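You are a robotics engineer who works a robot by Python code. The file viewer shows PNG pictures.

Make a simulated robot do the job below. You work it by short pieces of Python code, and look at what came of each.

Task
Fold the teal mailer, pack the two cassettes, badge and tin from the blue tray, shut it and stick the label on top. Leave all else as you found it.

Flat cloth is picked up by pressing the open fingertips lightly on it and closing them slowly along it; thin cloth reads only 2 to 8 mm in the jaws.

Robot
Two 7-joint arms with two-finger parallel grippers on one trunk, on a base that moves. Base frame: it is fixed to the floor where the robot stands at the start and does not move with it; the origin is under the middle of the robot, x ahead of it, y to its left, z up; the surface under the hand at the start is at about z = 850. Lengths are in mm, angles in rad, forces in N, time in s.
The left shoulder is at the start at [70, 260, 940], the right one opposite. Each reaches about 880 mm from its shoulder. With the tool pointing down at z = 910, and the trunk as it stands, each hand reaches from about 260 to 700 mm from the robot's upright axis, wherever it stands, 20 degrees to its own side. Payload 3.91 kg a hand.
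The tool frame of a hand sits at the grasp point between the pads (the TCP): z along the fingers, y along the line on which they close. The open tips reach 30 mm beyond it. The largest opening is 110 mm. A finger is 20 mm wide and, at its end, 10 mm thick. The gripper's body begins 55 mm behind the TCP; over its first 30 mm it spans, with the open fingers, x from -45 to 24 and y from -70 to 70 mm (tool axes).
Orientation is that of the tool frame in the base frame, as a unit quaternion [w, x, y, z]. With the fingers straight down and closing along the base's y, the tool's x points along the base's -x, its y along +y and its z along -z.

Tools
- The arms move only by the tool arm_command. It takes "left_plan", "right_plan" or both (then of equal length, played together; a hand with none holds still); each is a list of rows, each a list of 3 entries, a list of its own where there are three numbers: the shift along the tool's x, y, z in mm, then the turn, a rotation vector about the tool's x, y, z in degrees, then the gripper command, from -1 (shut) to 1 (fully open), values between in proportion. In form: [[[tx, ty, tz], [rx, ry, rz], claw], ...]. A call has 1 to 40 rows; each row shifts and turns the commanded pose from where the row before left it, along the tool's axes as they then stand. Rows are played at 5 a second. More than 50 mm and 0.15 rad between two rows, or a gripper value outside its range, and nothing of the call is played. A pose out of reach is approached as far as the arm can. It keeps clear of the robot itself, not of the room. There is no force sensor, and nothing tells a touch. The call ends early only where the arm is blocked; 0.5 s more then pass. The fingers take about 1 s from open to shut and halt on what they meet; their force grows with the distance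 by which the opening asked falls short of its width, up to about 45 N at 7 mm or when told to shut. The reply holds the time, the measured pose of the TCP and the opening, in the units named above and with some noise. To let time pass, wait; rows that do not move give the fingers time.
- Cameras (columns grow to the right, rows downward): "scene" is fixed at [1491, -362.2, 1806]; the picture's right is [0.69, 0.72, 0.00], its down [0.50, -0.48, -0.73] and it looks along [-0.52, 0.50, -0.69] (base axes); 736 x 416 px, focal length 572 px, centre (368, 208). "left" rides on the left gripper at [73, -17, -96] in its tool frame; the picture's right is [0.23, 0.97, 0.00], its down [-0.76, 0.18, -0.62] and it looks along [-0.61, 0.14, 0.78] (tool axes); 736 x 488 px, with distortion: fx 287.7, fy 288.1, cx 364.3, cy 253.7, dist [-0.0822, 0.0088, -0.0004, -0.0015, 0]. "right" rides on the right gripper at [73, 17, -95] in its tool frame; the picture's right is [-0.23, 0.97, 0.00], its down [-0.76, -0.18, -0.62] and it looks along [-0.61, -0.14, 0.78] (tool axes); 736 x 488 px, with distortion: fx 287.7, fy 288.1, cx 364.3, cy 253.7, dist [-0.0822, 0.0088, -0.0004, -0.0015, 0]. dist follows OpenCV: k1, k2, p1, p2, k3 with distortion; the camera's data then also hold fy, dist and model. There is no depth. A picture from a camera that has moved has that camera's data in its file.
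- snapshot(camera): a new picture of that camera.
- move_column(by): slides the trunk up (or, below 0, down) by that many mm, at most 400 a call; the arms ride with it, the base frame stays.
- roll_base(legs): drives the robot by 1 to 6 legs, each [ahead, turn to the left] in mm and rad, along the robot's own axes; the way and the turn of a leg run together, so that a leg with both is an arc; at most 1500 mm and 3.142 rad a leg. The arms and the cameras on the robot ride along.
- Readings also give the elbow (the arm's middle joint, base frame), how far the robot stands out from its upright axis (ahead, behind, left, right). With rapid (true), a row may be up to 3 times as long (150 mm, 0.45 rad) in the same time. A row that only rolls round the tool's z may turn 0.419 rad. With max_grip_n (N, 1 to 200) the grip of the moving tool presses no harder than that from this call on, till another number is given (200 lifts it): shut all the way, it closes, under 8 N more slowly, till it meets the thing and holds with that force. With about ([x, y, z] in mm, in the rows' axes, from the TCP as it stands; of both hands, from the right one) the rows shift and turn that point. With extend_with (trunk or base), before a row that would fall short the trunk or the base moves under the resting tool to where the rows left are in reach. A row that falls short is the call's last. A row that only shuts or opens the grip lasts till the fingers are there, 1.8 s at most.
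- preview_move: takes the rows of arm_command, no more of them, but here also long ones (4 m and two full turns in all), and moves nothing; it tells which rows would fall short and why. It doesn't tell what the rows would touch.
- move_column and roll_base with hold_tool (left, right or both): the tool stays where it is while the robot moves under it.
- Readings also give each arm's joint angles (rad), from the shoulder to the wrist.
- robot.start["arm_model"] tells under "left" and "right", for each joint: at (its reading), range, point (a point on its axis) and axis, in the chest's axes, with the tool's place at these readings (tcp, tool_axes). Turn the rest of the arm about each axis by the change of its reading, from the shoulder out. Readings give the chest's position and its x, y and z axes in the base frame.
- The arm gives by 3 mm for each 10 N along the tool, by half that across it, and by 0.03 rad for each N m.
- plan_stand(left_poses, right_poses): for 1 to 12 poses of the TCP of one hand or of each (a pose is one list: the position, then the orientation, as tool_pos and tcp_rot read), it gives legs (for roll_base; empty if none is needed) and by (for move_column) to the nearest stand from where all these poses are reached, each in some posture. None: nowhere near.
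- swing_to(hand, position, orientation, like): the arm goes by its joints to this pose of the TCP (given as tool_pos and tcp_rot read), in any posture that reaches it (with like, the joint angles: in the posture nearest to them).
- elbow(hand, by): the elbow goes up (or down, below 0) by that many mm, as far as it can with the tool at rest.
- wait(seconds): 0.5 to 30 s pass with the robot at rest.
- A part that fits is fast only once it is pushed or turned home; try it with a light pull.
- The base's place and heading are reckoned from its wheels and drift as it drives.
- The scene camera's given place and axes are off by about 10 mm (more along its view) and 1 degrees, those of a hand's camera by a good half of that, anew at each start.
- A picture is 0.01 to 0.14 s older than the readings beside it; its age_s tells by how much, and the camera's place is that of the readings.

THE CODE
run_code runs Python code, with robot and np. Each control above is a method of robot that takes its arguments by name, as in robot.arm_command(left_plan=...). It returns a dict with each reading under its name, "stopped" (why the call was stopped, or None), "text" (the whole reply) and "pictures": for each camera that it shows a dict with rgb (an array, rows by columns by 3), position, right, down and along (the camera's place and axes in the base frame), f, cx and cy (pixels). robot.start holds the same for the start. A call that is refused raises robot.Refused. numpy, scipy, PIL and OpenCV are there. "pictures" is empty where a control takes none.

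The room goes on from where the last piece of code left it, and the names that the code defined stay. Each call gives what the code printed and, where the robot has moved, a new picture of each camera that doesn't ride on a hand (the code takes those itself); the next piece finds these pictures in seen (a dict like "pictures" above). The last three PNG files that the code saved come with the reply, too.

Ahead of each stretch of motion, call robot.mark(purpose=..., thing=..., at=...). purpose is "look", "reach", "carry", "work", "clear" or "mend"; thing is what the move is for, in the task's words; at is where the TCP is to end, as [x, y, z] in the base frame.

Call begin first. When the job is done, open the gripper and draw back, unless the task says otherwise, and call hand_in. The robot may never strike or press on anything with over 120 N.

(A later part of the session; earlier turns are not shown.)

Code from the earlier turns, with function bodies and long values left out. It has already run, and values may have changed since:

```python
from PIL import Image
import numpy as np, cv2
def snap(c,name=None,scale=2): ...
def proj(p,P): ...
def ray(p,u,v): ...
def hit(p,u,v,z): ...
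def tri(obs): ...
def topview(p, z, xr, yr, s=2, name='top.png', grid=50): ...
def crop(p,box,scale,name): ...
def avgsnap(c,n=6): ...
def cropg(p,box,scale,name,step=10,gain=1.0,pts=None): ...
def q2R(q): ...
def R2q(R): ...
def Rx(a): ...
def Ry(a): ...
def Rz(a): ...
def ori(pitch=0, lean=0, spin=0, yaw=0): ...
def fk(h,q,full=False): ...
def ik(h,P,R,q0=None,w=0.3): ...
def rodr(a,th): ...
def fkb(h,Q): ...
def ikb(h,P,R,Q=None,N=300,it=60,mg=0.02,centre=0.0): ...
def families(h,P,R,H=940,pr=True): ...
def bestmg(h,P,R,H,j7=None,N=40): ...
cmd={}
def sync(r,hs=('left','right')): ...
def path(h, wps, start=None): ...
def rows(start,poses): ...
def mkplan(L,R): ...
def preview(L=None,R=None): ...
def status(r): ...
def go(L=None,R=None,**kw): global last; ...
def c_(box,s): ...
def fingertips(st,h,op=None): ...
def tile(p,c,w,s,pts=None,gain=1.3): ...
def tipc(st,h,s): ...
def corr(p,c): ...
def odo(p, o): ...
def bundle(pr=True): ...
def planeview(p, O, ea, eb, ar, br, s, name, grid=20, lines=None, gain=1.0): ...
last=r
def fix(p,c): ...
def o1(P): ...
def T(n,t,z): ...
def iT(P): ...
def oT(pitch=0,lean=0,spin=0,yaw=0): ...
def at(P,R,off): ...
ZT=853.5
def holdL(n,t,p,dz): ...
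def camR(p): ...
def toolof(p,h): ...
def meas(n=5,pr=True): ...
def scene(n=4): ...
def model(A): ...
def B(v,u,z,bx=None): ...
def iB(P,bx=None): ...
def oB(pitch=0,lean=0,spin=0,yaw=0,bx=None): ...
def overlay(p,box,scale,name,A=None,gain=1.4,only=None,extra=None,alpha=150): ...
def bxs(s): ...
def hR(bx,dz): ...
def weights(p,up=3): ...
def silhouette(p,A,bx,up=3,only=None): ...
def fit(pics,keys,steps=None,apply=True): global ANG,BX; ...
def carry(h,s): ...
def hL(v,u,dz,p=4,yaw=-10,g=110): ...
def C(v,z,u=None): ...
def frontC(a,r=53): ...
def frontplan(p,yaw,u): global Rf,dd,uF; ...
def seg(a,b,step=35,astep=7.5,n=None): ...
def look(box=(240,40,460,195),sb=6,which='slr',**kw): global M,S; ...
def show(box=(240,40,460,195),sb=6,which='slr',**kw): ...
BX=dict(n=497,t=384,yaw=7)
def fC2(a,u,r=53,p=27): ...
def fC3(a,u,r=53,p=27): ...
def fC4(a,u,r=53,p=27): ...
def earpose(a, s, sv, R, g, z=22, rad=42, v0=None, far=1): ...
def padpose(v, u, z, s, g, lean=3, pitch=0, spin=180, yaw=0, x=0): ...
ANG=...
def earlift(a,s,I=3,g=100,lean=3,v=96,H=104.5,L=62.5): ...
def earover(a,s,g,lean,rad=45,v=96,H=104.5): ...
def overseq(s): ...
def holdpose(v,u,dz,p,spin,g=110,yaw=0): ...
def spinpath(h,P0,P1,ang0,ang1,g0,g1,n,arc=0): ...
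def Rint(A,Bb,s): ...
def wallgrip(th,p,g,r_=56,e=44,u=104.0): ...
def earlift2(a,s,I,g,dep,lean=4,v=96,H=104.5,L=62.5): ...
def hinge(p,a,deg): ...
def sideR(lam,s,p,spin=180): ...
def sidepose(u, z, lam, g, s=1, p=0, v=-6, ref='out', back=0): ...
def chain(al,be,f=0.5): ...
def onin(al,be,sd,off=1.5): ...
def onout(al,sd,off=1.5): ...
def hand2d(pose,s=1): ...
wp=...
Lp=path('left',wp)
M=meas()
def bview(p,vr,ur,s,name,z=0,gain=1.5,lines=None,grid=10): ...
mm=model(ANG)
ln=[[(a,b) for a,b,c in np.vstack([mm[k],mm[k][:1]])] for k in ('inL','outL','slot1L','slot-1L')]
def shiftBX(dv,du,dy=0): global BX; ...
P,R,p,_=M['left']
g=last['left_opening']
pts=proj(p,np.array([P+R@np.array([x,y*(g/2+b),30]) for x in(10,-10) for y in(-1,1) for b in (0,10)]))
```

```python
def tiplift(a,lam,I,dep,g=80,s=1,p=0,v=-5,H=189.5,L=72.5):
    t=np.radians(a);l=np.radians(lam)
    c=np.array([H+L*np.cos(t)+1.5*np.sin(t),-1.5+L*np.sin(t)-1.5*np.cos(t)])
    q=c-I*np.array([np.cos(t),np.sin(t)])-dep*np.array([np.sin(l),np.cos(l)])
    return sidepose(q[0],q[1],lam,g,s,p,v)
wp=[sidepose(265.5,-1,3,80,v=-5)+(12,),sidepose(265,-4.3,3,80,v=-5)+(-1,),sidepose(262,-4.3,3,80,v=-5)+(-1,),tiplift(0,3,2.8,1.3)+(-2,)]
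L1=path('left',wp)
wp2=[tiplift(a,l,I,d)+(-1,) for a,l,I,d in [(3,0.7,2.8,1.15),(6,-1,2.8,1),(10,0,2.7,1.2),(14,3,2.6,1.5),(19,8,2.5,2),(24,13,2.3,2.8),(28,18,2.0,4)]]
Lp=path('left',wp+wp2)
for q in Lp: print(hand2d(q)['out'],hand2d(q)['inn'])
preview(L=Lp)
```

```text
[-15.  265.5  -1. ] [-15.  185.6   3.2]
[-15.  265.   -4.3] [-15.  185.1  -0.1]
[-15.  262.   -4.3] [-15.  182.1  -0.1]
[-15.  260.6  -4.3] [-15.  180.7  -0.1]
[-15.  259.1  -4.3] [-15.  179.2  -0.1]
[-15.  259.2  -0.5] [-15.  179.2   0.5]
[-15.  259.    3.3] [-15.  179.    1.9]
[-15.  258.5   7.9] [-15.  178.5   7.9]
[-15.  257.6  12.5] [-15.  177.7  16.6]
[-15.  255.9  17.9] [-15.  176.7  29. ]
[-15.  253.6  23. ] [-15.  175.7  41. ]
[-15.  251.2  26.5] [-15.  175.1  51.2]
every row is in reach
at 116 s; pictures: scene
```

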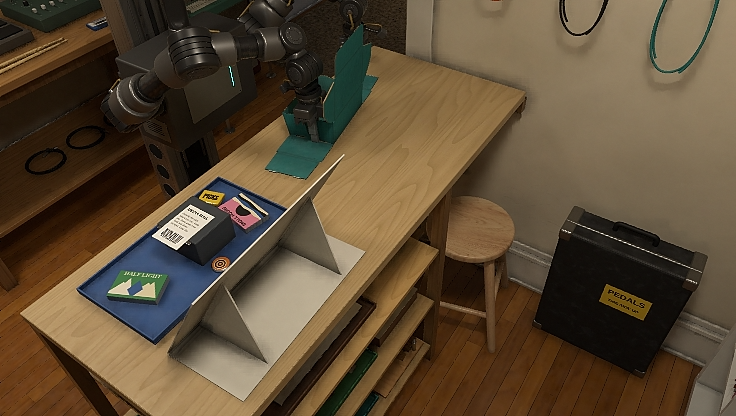

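```python
robot.mark(purpose='work',thing='left side flap: lift its end',at=Lp[-1][0].round().tolist())
r=go(L=L1)
M=meas();print(hand2d((M['left'][0],M['left'][1],80.2)))
overlay(M['left'][2],(150,20,650,340),3,'left.png')
```

```text
left [289.9 679.9 883.3] err [0.7 1.  2. ] rot [ 0.3 -0.1  0.1] open 80.8 q [ 2.53  0.72 -2.23  2.1  -1.21  0.61 -0.1 ]
right [448.9 393.7 882.5] err [-1.6 -1.   8.5] rot [ 0.1 -0.3 -0.9] open 2.4 q [ 2.27 -0.03 -1.99  1.49 -1.17  0.68  2.9 ]
t 117.0 stopped None chest [-61.1, 275.8, 939.2]
left T [437.3 596.2 882.3] err [0.88 1.14 1.01] rot [ 0.18 -0.09  0.22]
right T [526.5 280.8 884. ] err [-2.1  -0.78 10.06] rot [ 0.06 -0.21 -0.95]
{'out': array([-14. , 260.2,  -3.2]), 'inn': array([-13.7, 180.1,   0.8]), 'cam': array([ 90.9, 225.8, 103.9]), 'body': array([-48.8, 154.3,  87.1])}
at 117 s; pictures: scene, left.png
```

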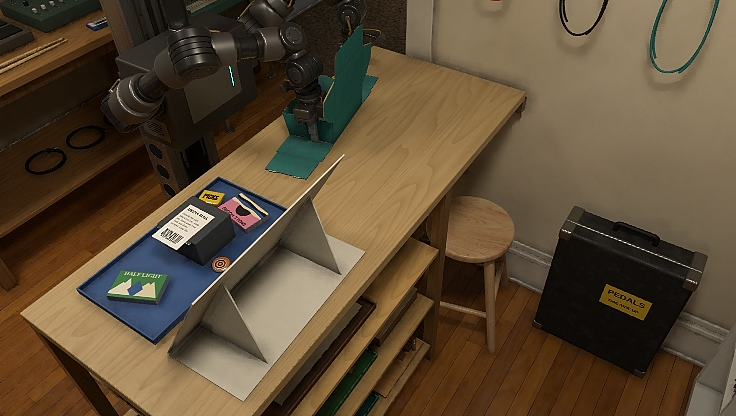

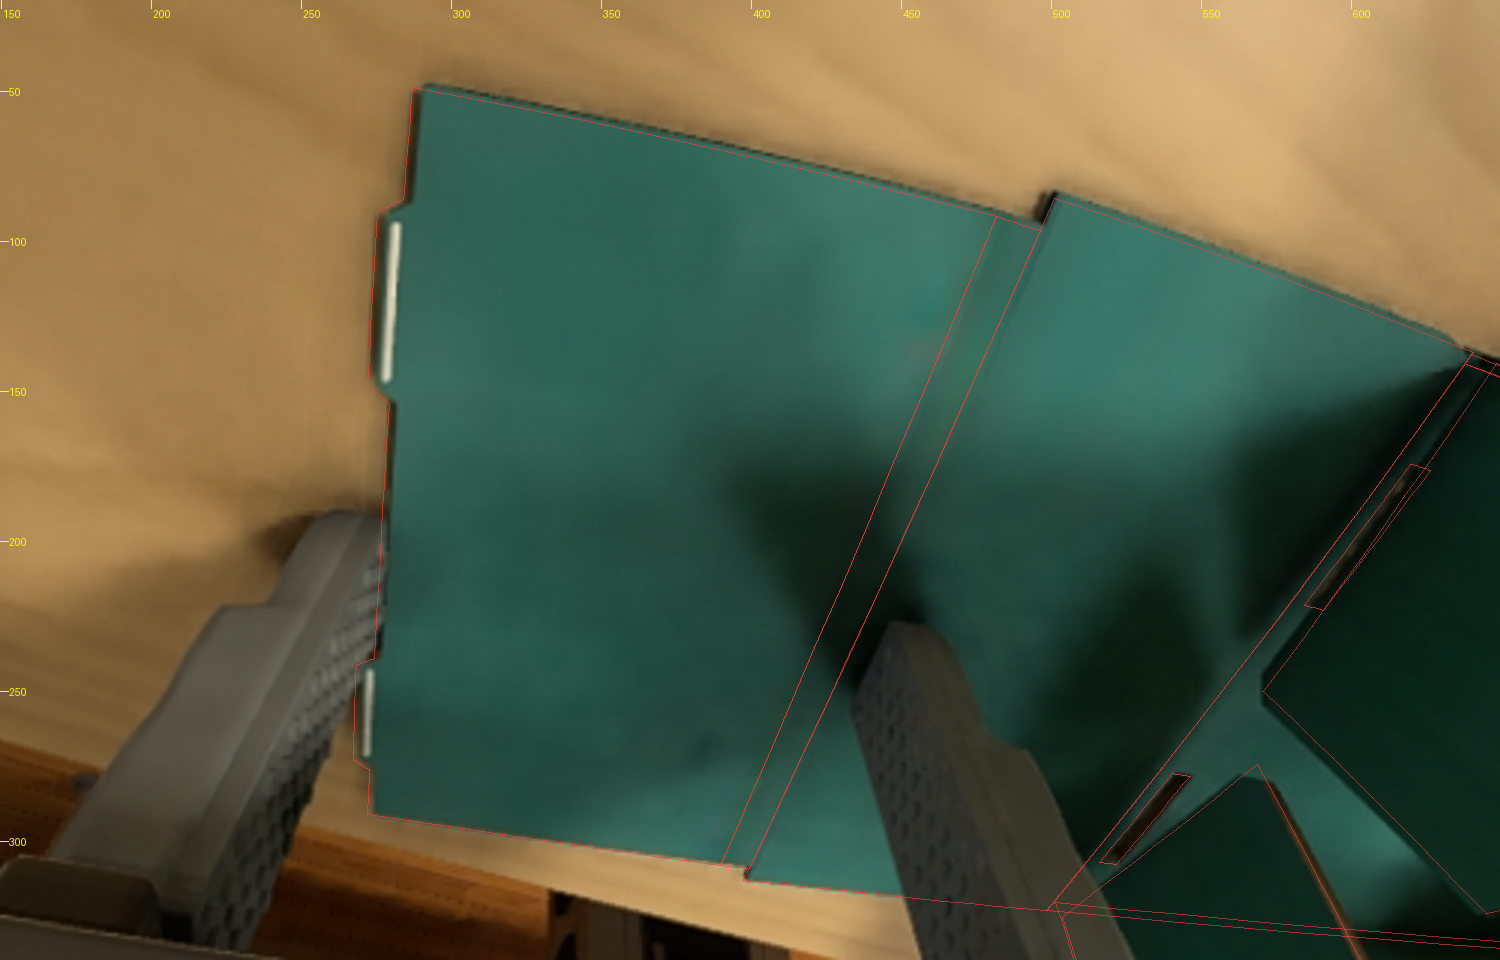

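```python
L2=path('left',wp2)
r=go(L=L2)
S=scene();M=meas();print(hand2d((M['left'][0],M['left'][1],80.2)))
ANG['inL']=28;ANG['outL']=0
overlay(M['left'][2],(0,0,736,400),2,'left.png');overlay(S,(300,0,440,120),8,'c1.png')
```

```text
left [289.4 679.6 922.8] err [ 1.  -0.8  1.9] rot [ 0.2 -0.1 -0.2] open 80.3 q [ 2.56  0.9  -2.14  2.05 -1.18  0.7  -0.16]
right [448.9 393.7 882.5] err [-1.6 -1.   8.5] rot [ 0.1 -0.3 -0.8] open 2.4 q [ 2.27 -0.03 -1.99  1.49 -1.17  0.67  2.9 ]
t 118.9 stopped None chest [-60.2, 276.3, 940.8]
left T [436.9 597.6 921.6] err [0.92 0.84 0.72] rot [ 0.15 -0.09 -0.18]
right T [526.6 280.7 883.9] err [-2.03 -0.79  9.96] rot [ 0.07 -0.21 -0.87]
{'out': array([-13.7, 252.1,  27.2]), 'inn': array([-14. , 175.7,  51.8]), 'cam': array([ 91. , 245.8, 139.7]), 'body': array([-49.2, 173.5, 141.8])}
at 119 s; pictures: scene, left.png, c1.png
```

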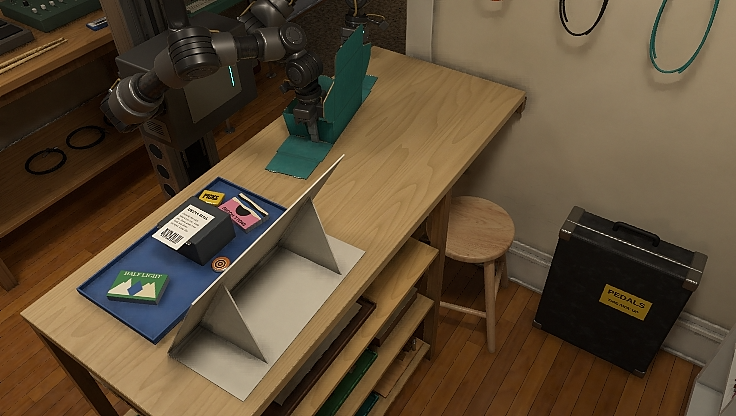

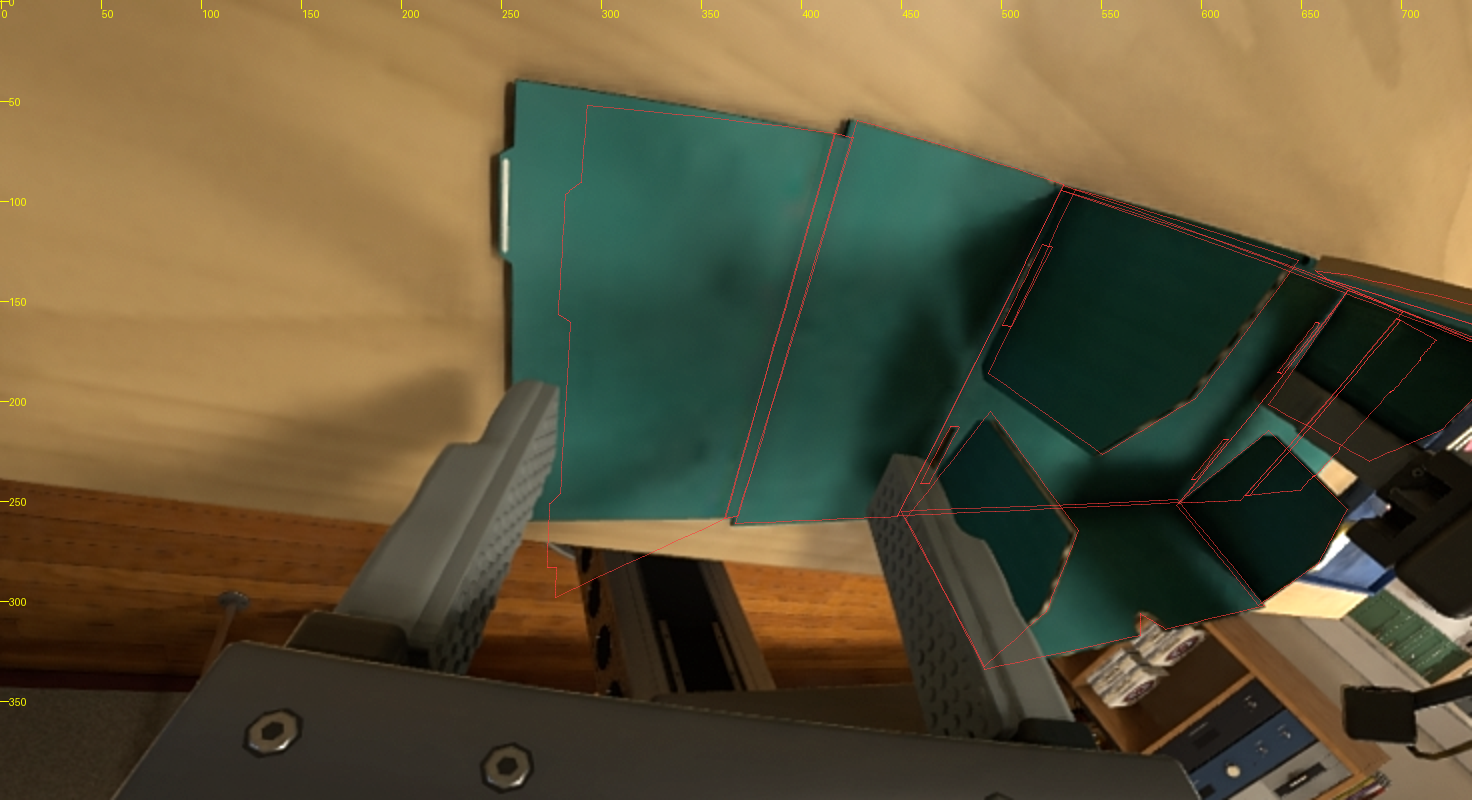

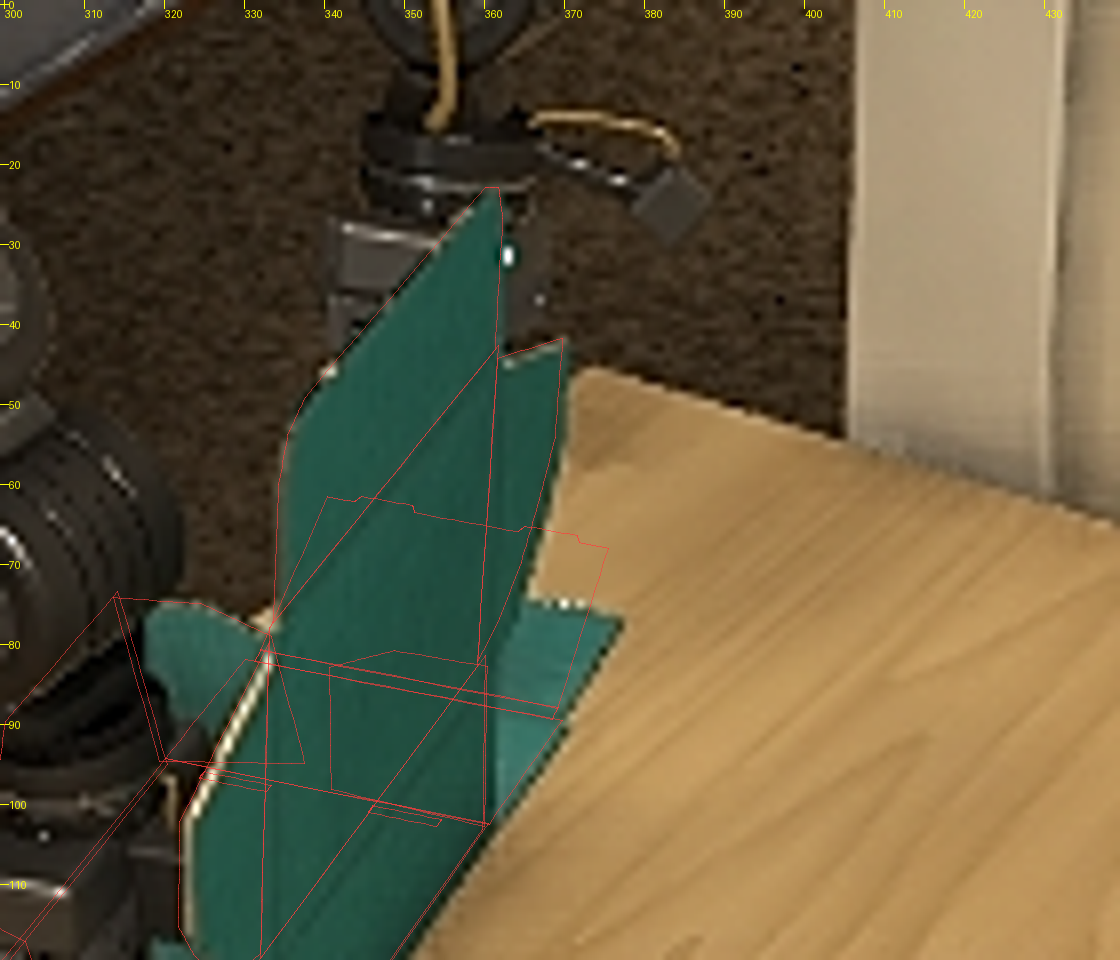

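```python
ANG['inL']=0
wp=[sidepose(267,10,6,80,v=-4)+(15,),sidepose(266,-1,3,80,v=-4)+(-1,),sidepose(265,-5.6,3,80,v=-4)+(-2,),sidepose(262,-5.6,3,80,v=-4)+(-1,),sidepose(259,-5.6,3,80,v=-4)+(-2,)]
L1=path('left',wp)
robot.mark(purpose='mend',thing='left side flap: pad against its end again',at=L1[-1][0].round().tolist())
r=go(L=L1)
M=meas();print(hand2d((M['left'][0],M['left'][1],80.2)))
Mpress=M
r=robot.snapshot(camera='left');print(r['text'][:600])
cropg(M['left'][2],(230,160,330,290),9,'left.png',10,2.0)
overlay(M['left'][2],(150,20,650,340),3,'c1.png')
```

```text
left [289.6 680.1 882. ] err [-0.5  0.9  2. ] rot [ 0.8  0.  -0.1] open 81.0 q [ 2.49  0.73 -2.17  2.1  -1.26  0.6  -0.11]
right [448.9 393.7 882.5] err [-1.6 -1.   8.5] rot [ 0.1 -0.3 -0.8] open 2.4 q [ 2.27 -0.03 -1.99  1.49 -1.17  0.67  2.9 ]
t 121.0 stopped None chest [-60.6, 276.5, 940.8]
left T [436.6 596.3 880.9] err [-0.75  1.16  0.91] rot [ 0.8  -0.1  -0.04]
right T [526.6 280.7 884. ] err [-2.02 -0.81  9.97] rot [ 0.05 -0.22 -0.87]
{'out': array([-14.3, 260.8,  -4.2]), 'inn': array([-14.4, 180.7,  -1.1]), 'cam': array([ 90.2, 224.8, 102.8]), 'body': array([-49.8, 154.2,  84.8])}
taken
at 121 s; pictures: scene, left.png, c1.png
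```

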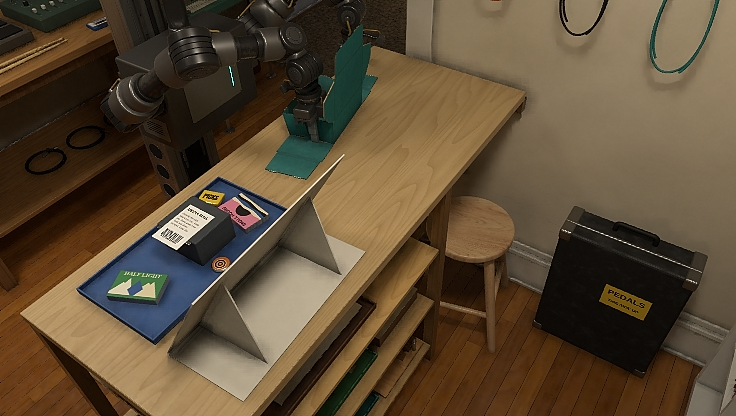

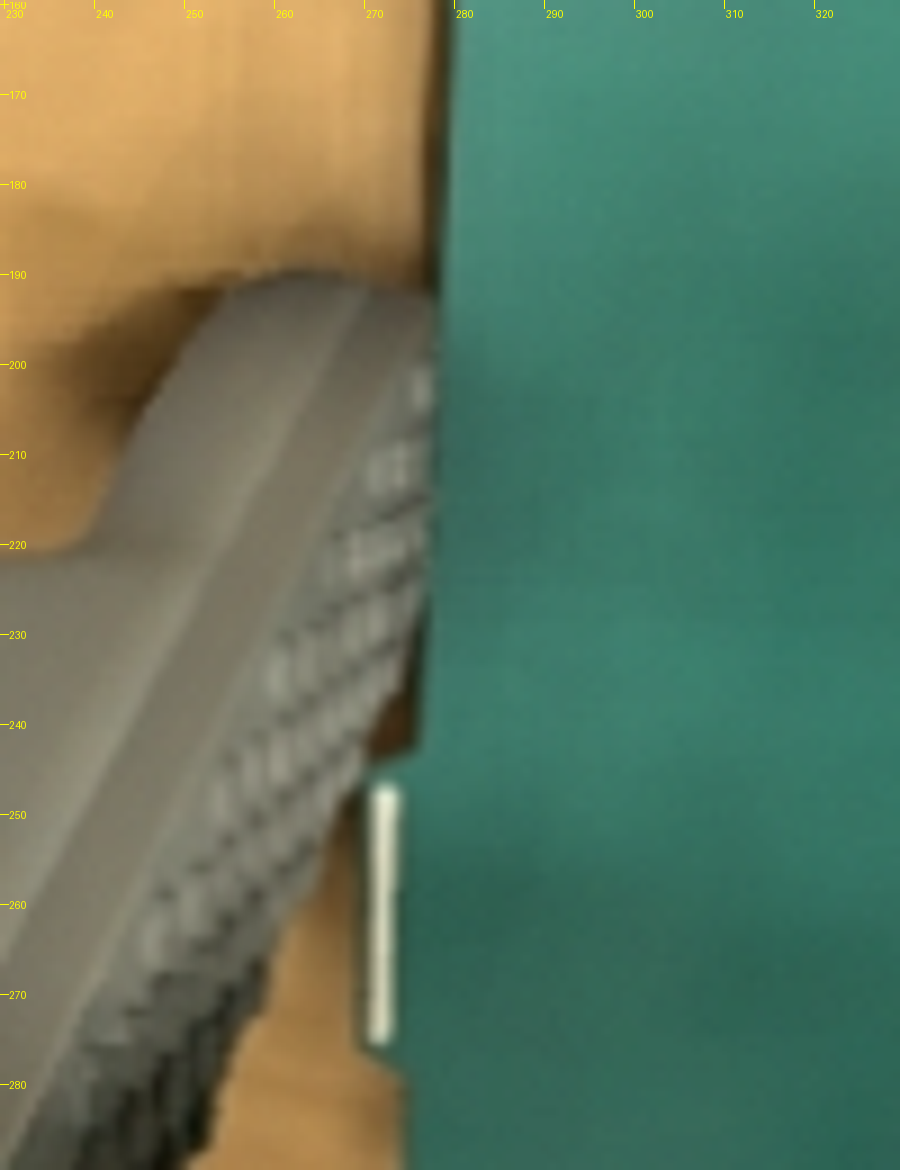

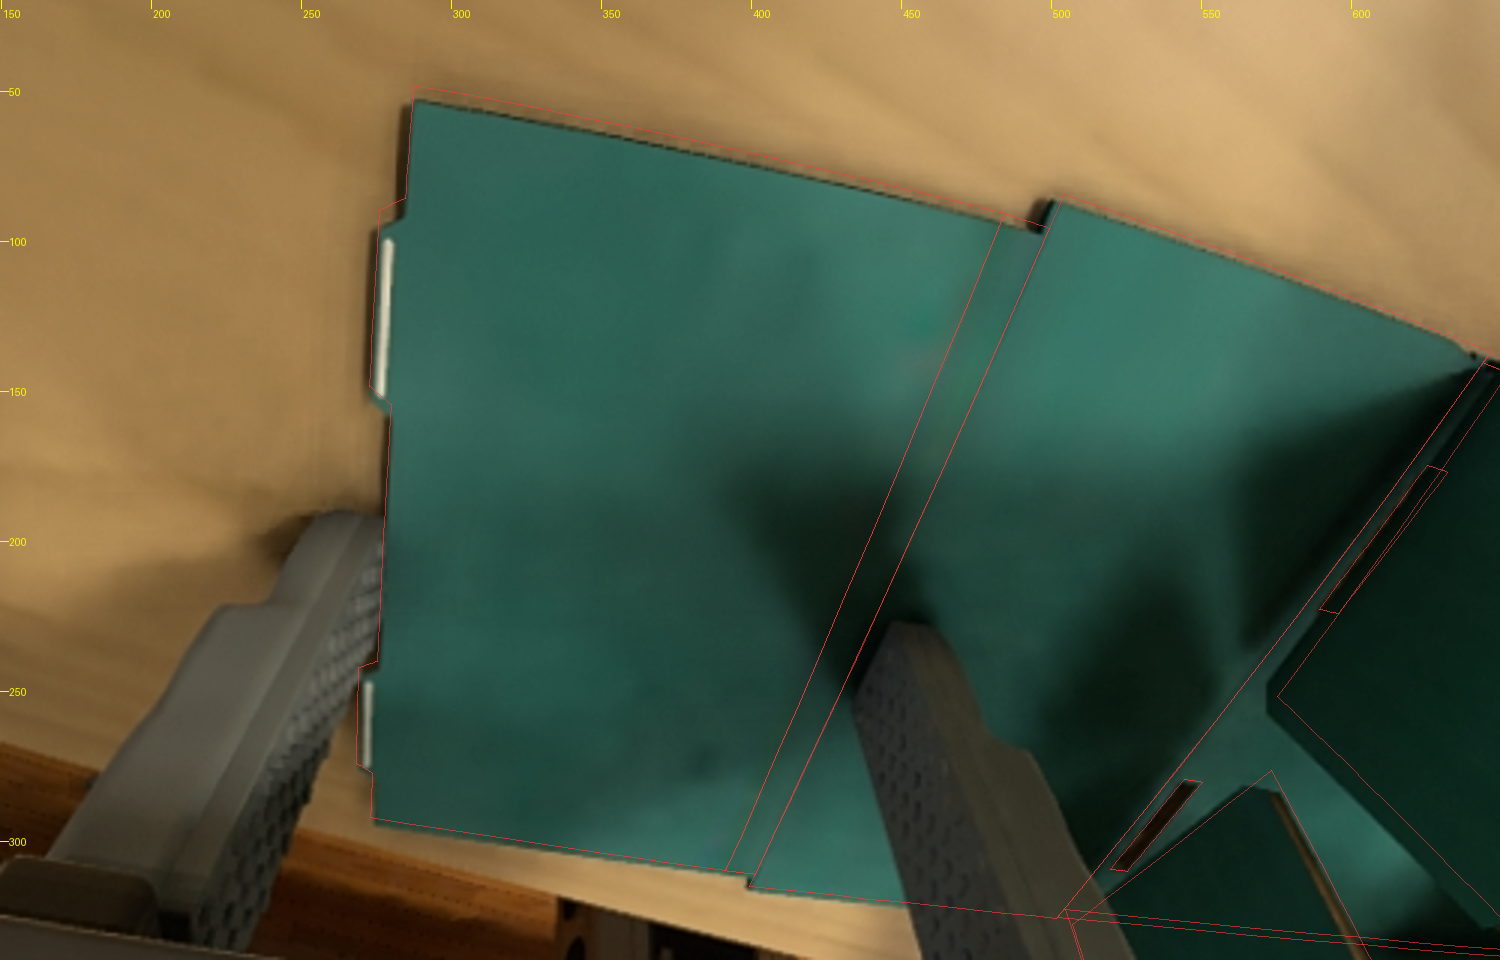

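```python
r=go(L=path('left',[sidepose(257.8,-7.3,3,80,v=-4)+(-1,)]))
M=meas();print(hand2d((M['left'][0],M['left'][1],80.2)))
def edgepos(p,y0,y1,x0,x1):
    im=p['rgb'].astype(float);t=(im[y0:y1,x0:x1,1]-im[y0:y1,x0:x1,0]).mean(0)
    h=(t[:2].mean()+t[-2:].mean())/2;i=np.where((t[:-1]-h)*(t[1:]-h)<=0)[0][0]
    return round(x0+i+(h-t[i])/(t[i+1]-t[i]),2)
for Q in (Mpress,M):
    p=Q['left'][2];print([edgepos(p,y,y+4,268,296) for y in (60,165,180,200,220)])
A=np.hstack([np.clip(Q['left'][2]['rgb'][160:290,235:305].astype(float)*2,0,255) for Q in (Mpress,M)]).astype('uint8')
Image.fromarray(A).resize((A.shape[1]*8,A.shape[0]*8),Image.BICUBIC).save('left.png')
overlay(M['left'][2],(150,20,650,340),3,'c1.png')
```

```text
left [289.6 679.9 881.7] err [-1.   1.7  3.4] rot [ 1.   0.1 -0.1] open 81.1 q [ 2.49  0.73 -2.17  2.1  -1.26  0.59 -0.11]
right [449.  393.7 882.5] err [-1.5 -1.   8.5] rot [ 0.1 -0.3 -0.8] open 2.4 q [ 2.27 -0.03 -1.99  1.49 -1.17  0.67  2.9 ]
t 121.5 stopped None chest [-60.6, 276.6, 940.9]
left T [436.7 597.4 881.7] err [-0.97  3.41  3.45] rot [ 0.99 -0.06 -0.1 ]
right T [526.6 280.8 884. ] err [-1.99 -0.72  9.97] rot [ 0.04 -0.22 -0.87]
{'out': array([-14. , 262. ,  -3.3]), 'inn': array([-14.2, 181.8,  -0.4]), 'cam': array([ 90.4, 225.5, 103.6]), 'body': array([-49.6, 155.1,  85.5])}
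[np.float64(286.14), np.float64(279.37), np.float64(278.78), np.float64(278.44), np.float64(277.52)]
[np.float64(285.58), np.float64(279.14), np.float64(278.42), np.float64(278.16), np.float64(277.5)]
at 122 s; pictures: scene, left.png, c1.png
```

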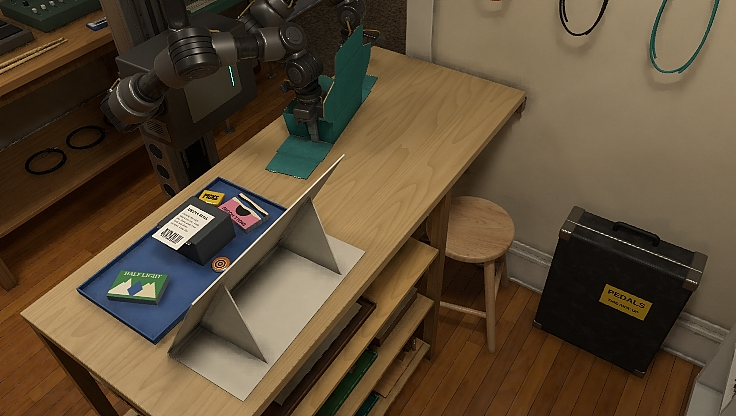

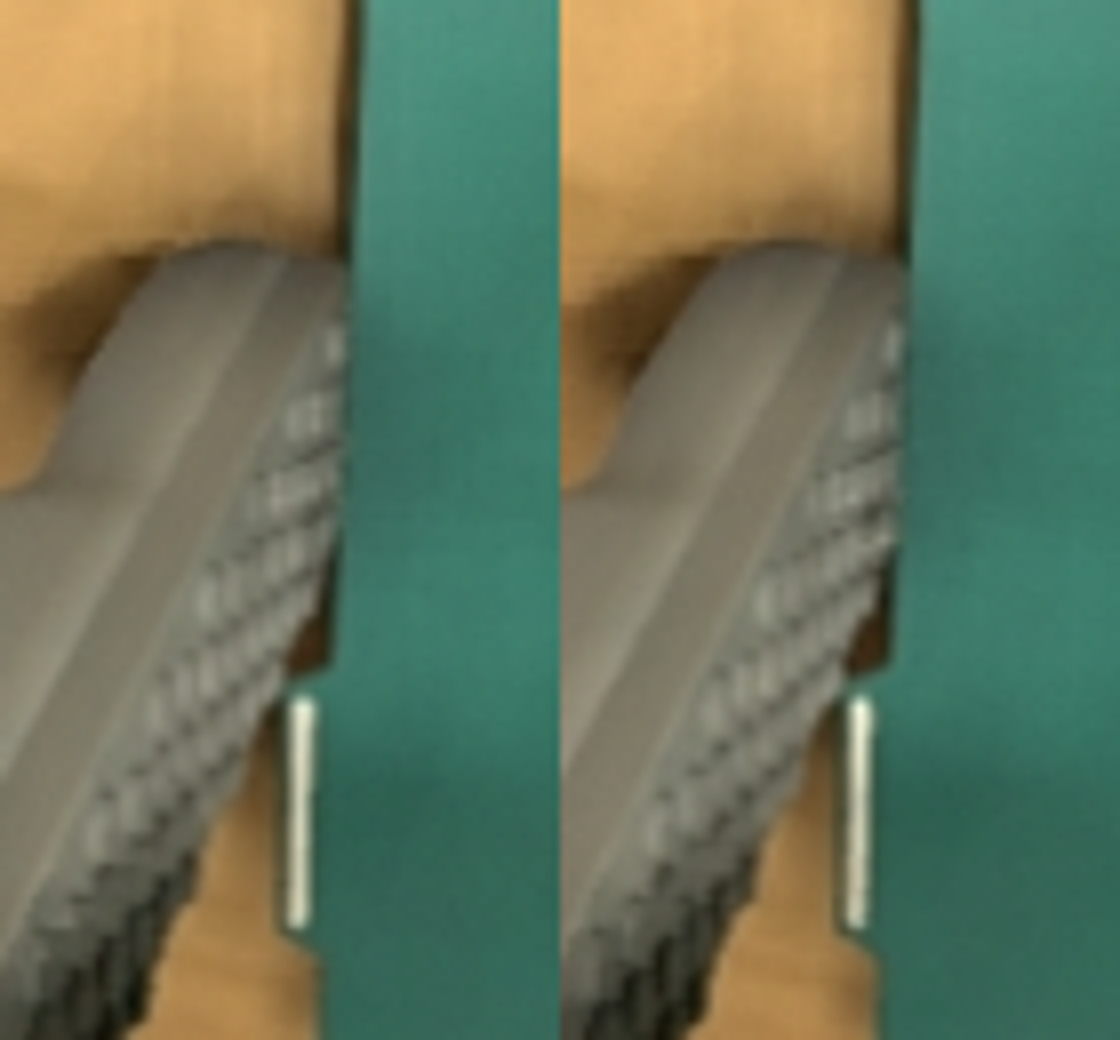

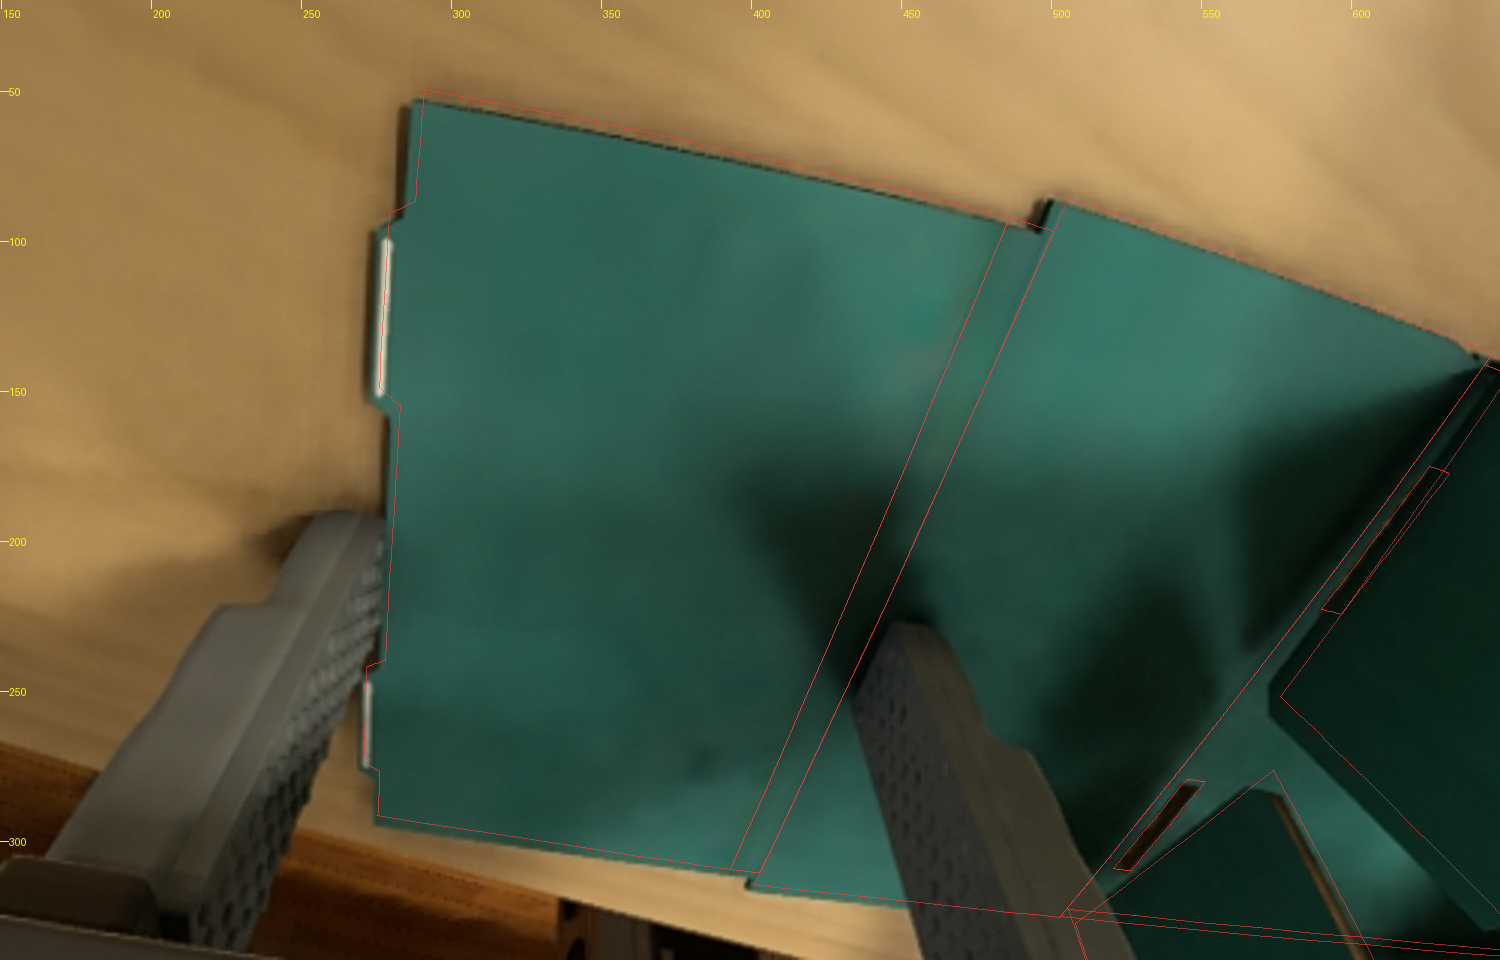

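```python
wp=[sidepose(258.2-max(0,z+4.5)**2/145,z,3,80,v=-4)+(-1,) for z in (-4.8,-3.2,-1.5,0.5,3,6,9.5)]
L2=path('left',wp)
robot.mark(purpose='work',thing='left side flap: lift its end',at=L2[-1][0].round().tolist())
r=go(L=L2)
S=scene();M=meas();print(hand2d((M['left'][0],M['left'][1],80.2)))
ANG['inL']=11;ANG['outL']=0
overlay(M['left'][2],(150,20,650,340),3,'left.png');overlay(S,(330,40,400,120),12,'c1.png')
```

```text
left [291.4 679.  895.4] err [0.4 1.7 0.3] rot [0.6 0.2 0. ] open 80.9 q [ 2.51  0.72 -2.16  2.07 -1.28  0.63 -0.12]
right [449.  393.7 882.5] err [-1.5 -1.   8.5] rot [ 0.1 -0.3 -0.8] open 2.4 q [ 2.27 -0.03 -1.99  1.49 -1.17  0.67  2.9 ]
t 123.4 stopped None chest [-60.5, 276.6, 940.8]
left T [437.8 595.2 894.7] err [-0.08  2.1  -0.31] rot [0.52 0.16 0.08]
right T [526.7 280.7 884. ] err [-1.92 -0.79  9.97] rot [ 0.04 -0.22 -0.83]
{'out': array([-13.7, 259.3,   9.6]), 'inn': array([-13.6, 179.2,  13. ]), 'cam': array([ 91.4, 223.9, 116.1]), 'body': array([-48.5, 152.9,  99.2])}
at 123 s; pictures: scene, left.png, c1.png
```

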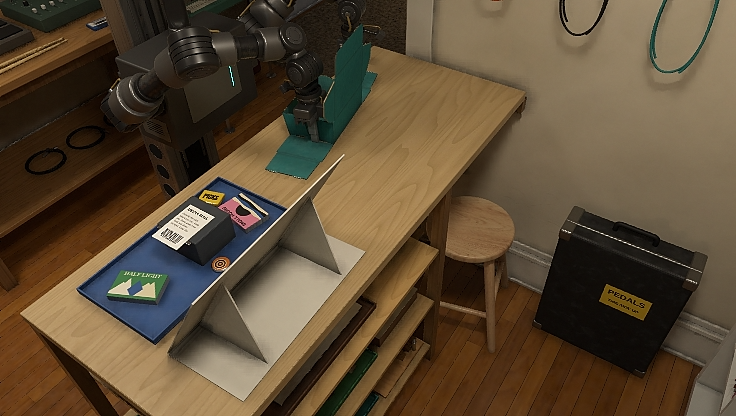

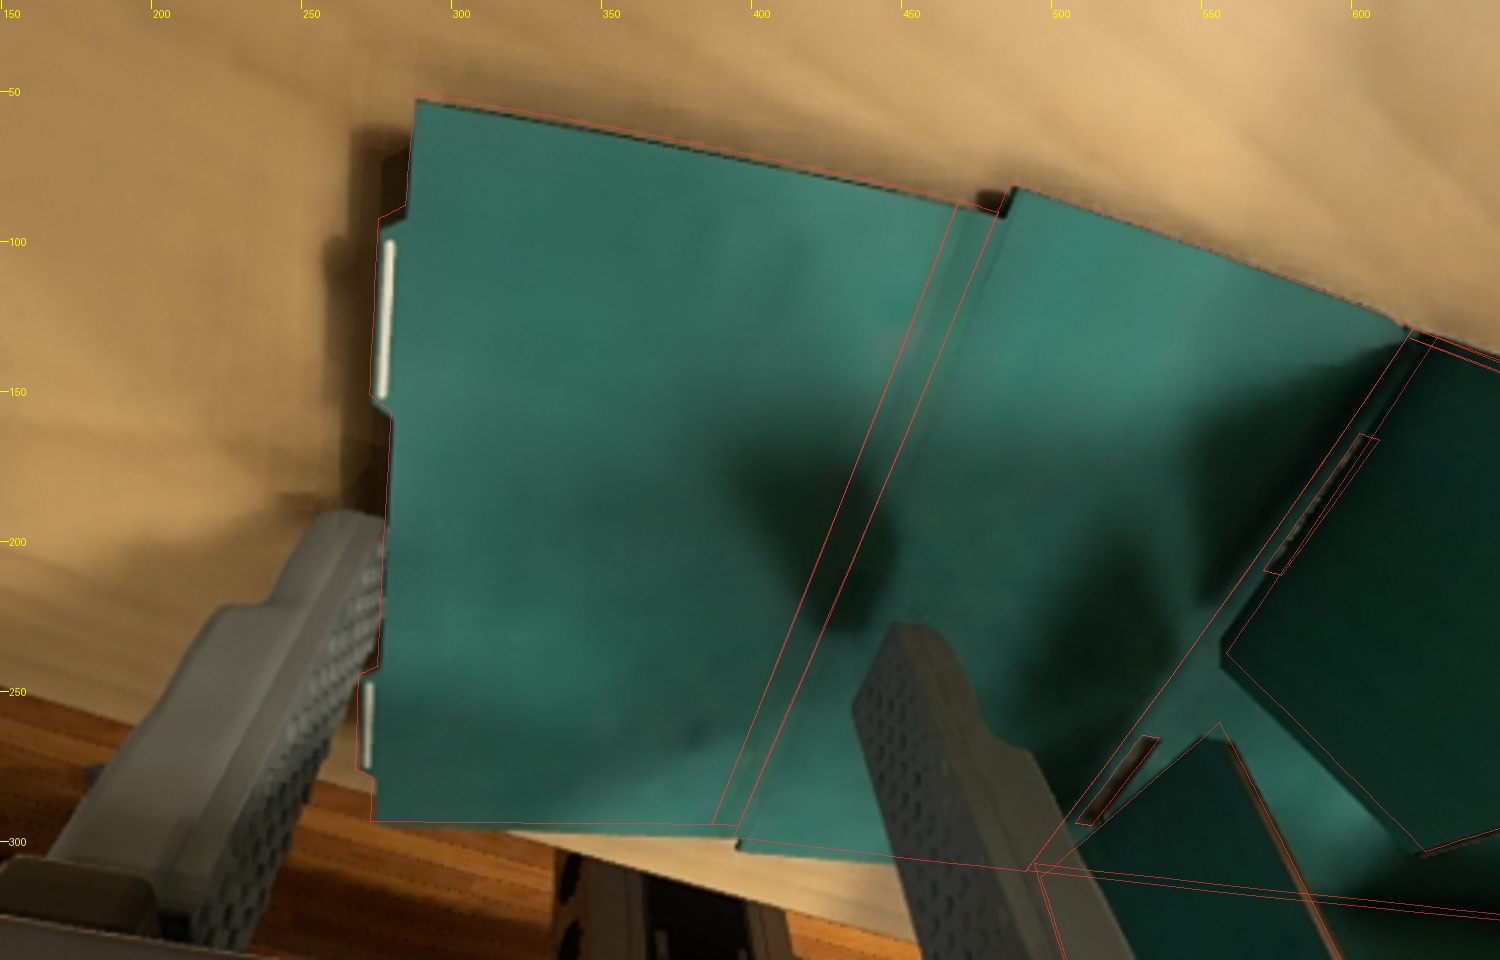

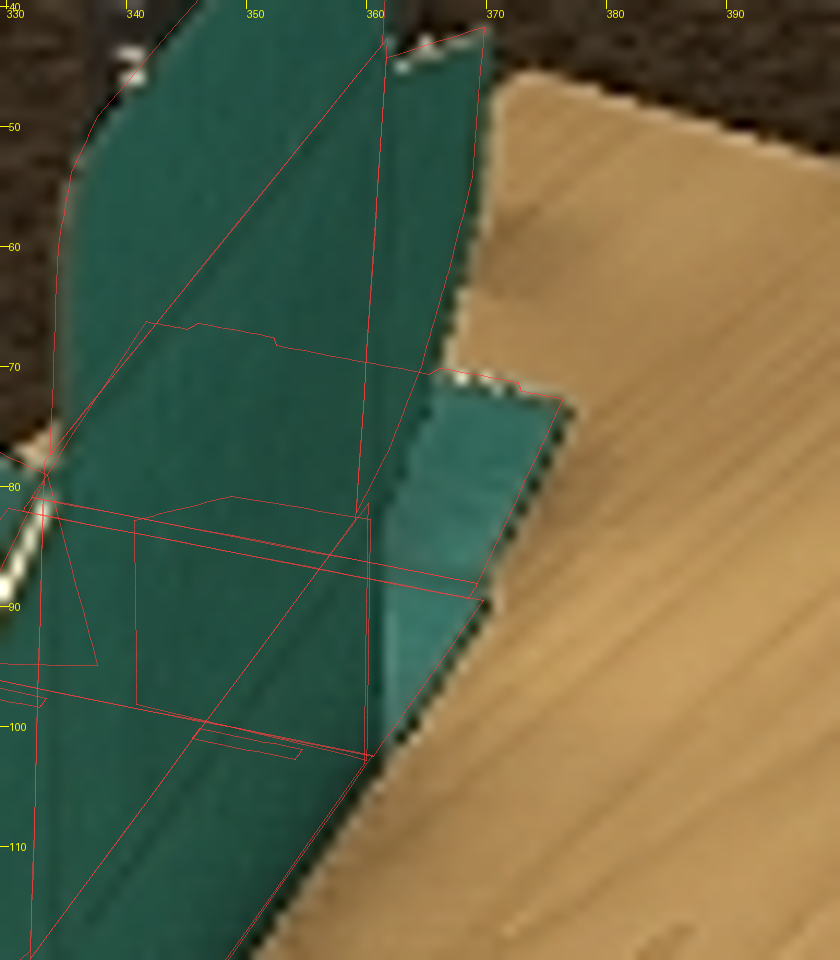

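```python
wp=[tiplift(a,3,np.interp(a,[11,30,62],[3.6,3.4,1.5]),np.interp(a,[11,30,62],[0.8,1.5,5]),v=-4)+(-1,) for a in (15,20,26,32,38,44,50,56,62)]
L2=path('left',wp)
print([hand2d(q)['out'][1:].tolist() for q in [cmd['left']]+L2])
robot.mark(purpose='work',thing='left side flap: crease the inner wall',at=L2[-1][0].round().tolist())
r=go(L=L2)
S=scene();M=meas();print(hand2d((M['left'][0],M['left'][1],80.2)))
ANG['inL']=60;ANG['outL']=0
overlay(M['left'][2],(0,0,736,400),2,'left.png');overlay(S,(330,30,400,120),11,'c1.png')
```

```text
[[256.8, 9.5], [256.4, 13.9], [254.8, 19.6], [252.2, 26.1], [248.9, 32.2], [245.1, 37.8], [240.7, 43.0], [235.6, 47.7], [230.0, 51.9], [223.9, 55.5]]
left [305.9 647.8 943.2] err [0.6 0.2 2.2] rot [ 0.5 -0.   0. ] open 80.9 q [ 2.56  0.61 -2.12  1.97 -1.31  0.75 -0.13]
right [449.1 393.6 882.5] err [-1.4 -1.1  8.5] rot [ 0.1 -0.3 -0.8] open 2.3 q [ 2.27 -0.03 -1.99  1.49 -1.17  0.68  2.9 ]
t 125.7 stopped None chest [-61.3, 276.3, 939.8]
left T [445.3 563.5 942.4] err [0.36 2.59 1.36] rot [ 0.58 -0.01 -0.12]
right T [526.7 280.6 884. ] err [-1.94 -0.9   9.97] rot [ 0.05 -0.22 -0.85]
{'out': array([-12.9, 226.8,  57.2]), 'inn': array([-13.1, 146.7,  60.6]), 'cam': array([ 91.7, 190.9, 164.1]), 'body': array([-48.4, 120.5, 146.7])}
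at 126 s; pictures: scene, left.png, c1.png
```

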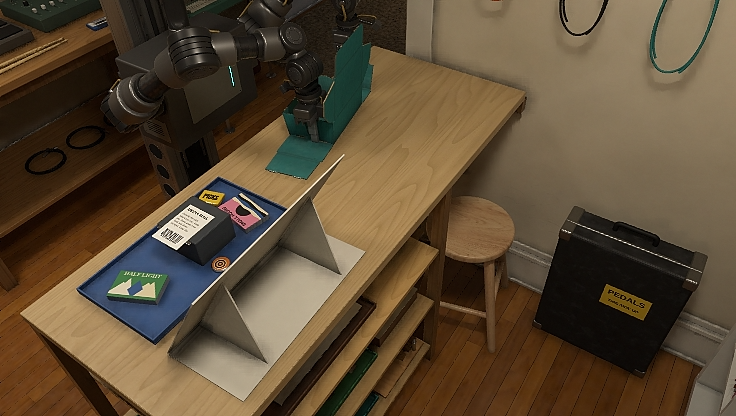

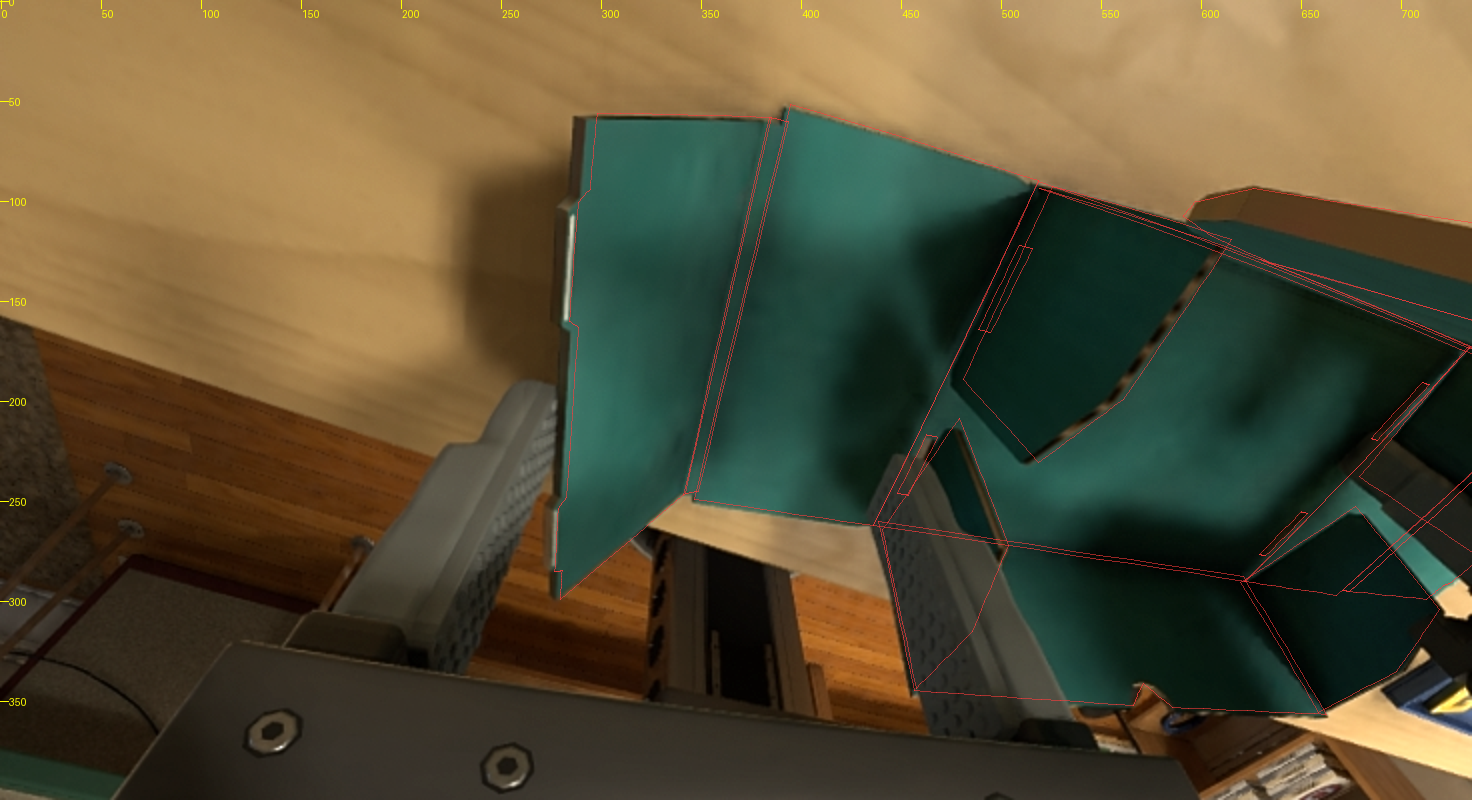

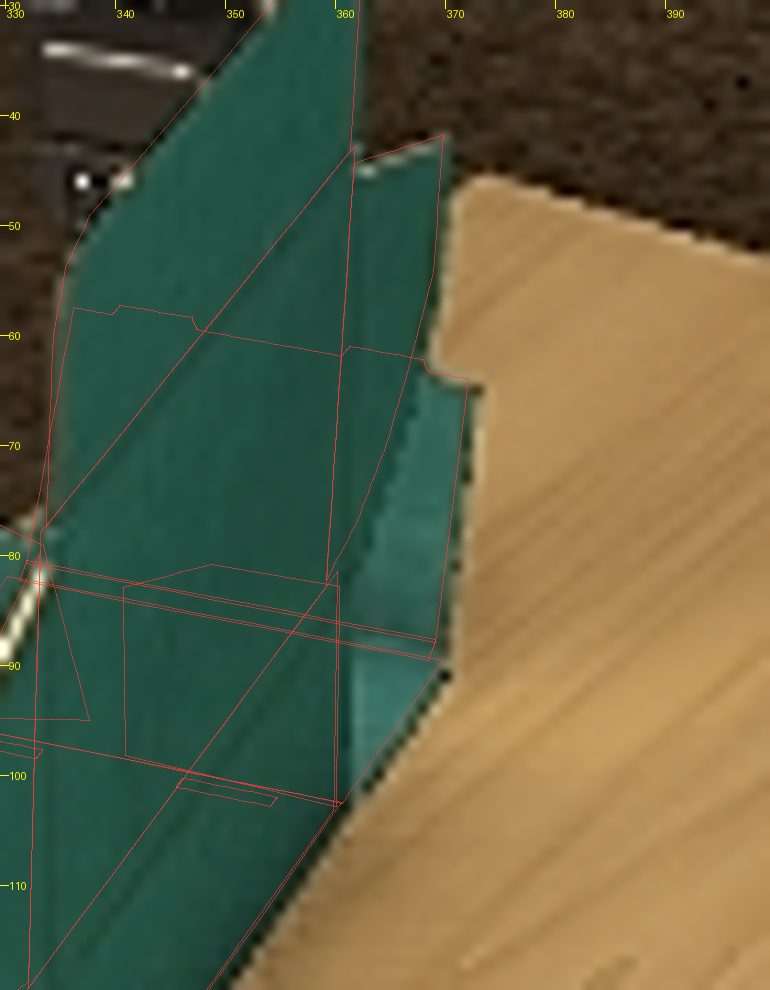

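```python
wp=[sidepose(240,62,4,76,p=1,v=-4)+(-1,),
    sidepose(262,62,18,35,p=5,v=-7,ref='mid')+(30,),
    sidepose(276,48,30,10,p=9,v=-9,ref='in',back=10)+(22,),
    sidepose(272,30,35,8,p=10,v=-10,ref='in',back=10)+(20,)]
Lp=path('left',wp)
for q in Lp: h=hand2d(q);print(h['out'],h['inn'],h['cam'],q[2])
r=preview(L=Lp)
if 'every row' in r['text']:
    robot.mark(purpose='reach',thing='left side flap: behind its end',at=Lp[-1][0].round().tolist())
    r=go(L=Lp)
    S=scene();M=meas();print(hand2d((M['left'][0],M['left'][1],8)))
    ANG['inL']=26;ANG['outL']=0
    overlay(M['left'][2],(0,0,736,400),2,'left.png');overlay(S,(330,0,420,120),8,'c1.png')
```

```text
[-14. 240.  62.] [-14.  164.2  67.3] [ 89.2 209.5 171.2] 76.0
[-15.1 252.8  58.9] [-14.9 191.2  68.2] [ 85.6 238.7 171.5] 62.333333333333336
[-16.  265.7  57.1] [-16.  218.3  68.3] [ 82.1 267.9 171.1] 48.66666666666667
[-17.  278.6  56.6] [-17.  245.4  67.4] [ 78.4 297.2 170.2] 35.0
[-18.  285.7  46.5] [-18.  265.2  55.6] [ 73.4 323.2 157.9] 22.5
[-19.  293.3  38. ] [-19.  284.7  43. ] [ 68.3 349.1 144.5] 10.0
[-19.5 290.   28.8] [-19.5 282.4  33.6] [ 66.7 351.2 133.2] 9.0
[-20.  286.7  19.7] [-20.  280.2  24.3] [ 65.2 353.2 121.6] 8.0
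every row is in reach
left [245.1 746.6 902.3] err [ 0.2 -0.5  1.2] rot [0.1 0.1 0. ] open 10.1 q [ 2.64  1.37 -2.11  2.15 -1.22  0.59 -0.31]
right [449.1 393.7 882.5] err [-1.4 -1.   8.5] rot [ 0.1 -0.3 -0.7] open 2.3 q [ 2.27 -0.03 -1.99  1.49 -1.17  0.68  2.9 ]
t 127.8 stopped None chest [-60.2, 276.3, 941.3]
left T [408.6 670.8 901.9] err [-0.21 -0.77  0.79] rot [0.15 0.07 0.03]
right T [527.7 280.8 883.1] err [-0.93 -0.76  9.15] rot [ 0.04 -0.28 -0.73]
{'out': array([-20.4, 286.1,  20.4]), 'inn': array([-20.4, 279.6,  25. ]), 'cam': array([ 64.8, 352.4, 122.5]), 'body': array([-69.5, 269.7, 126.5])}
at 128 s; pictures: scene, left.png, c1.png
```

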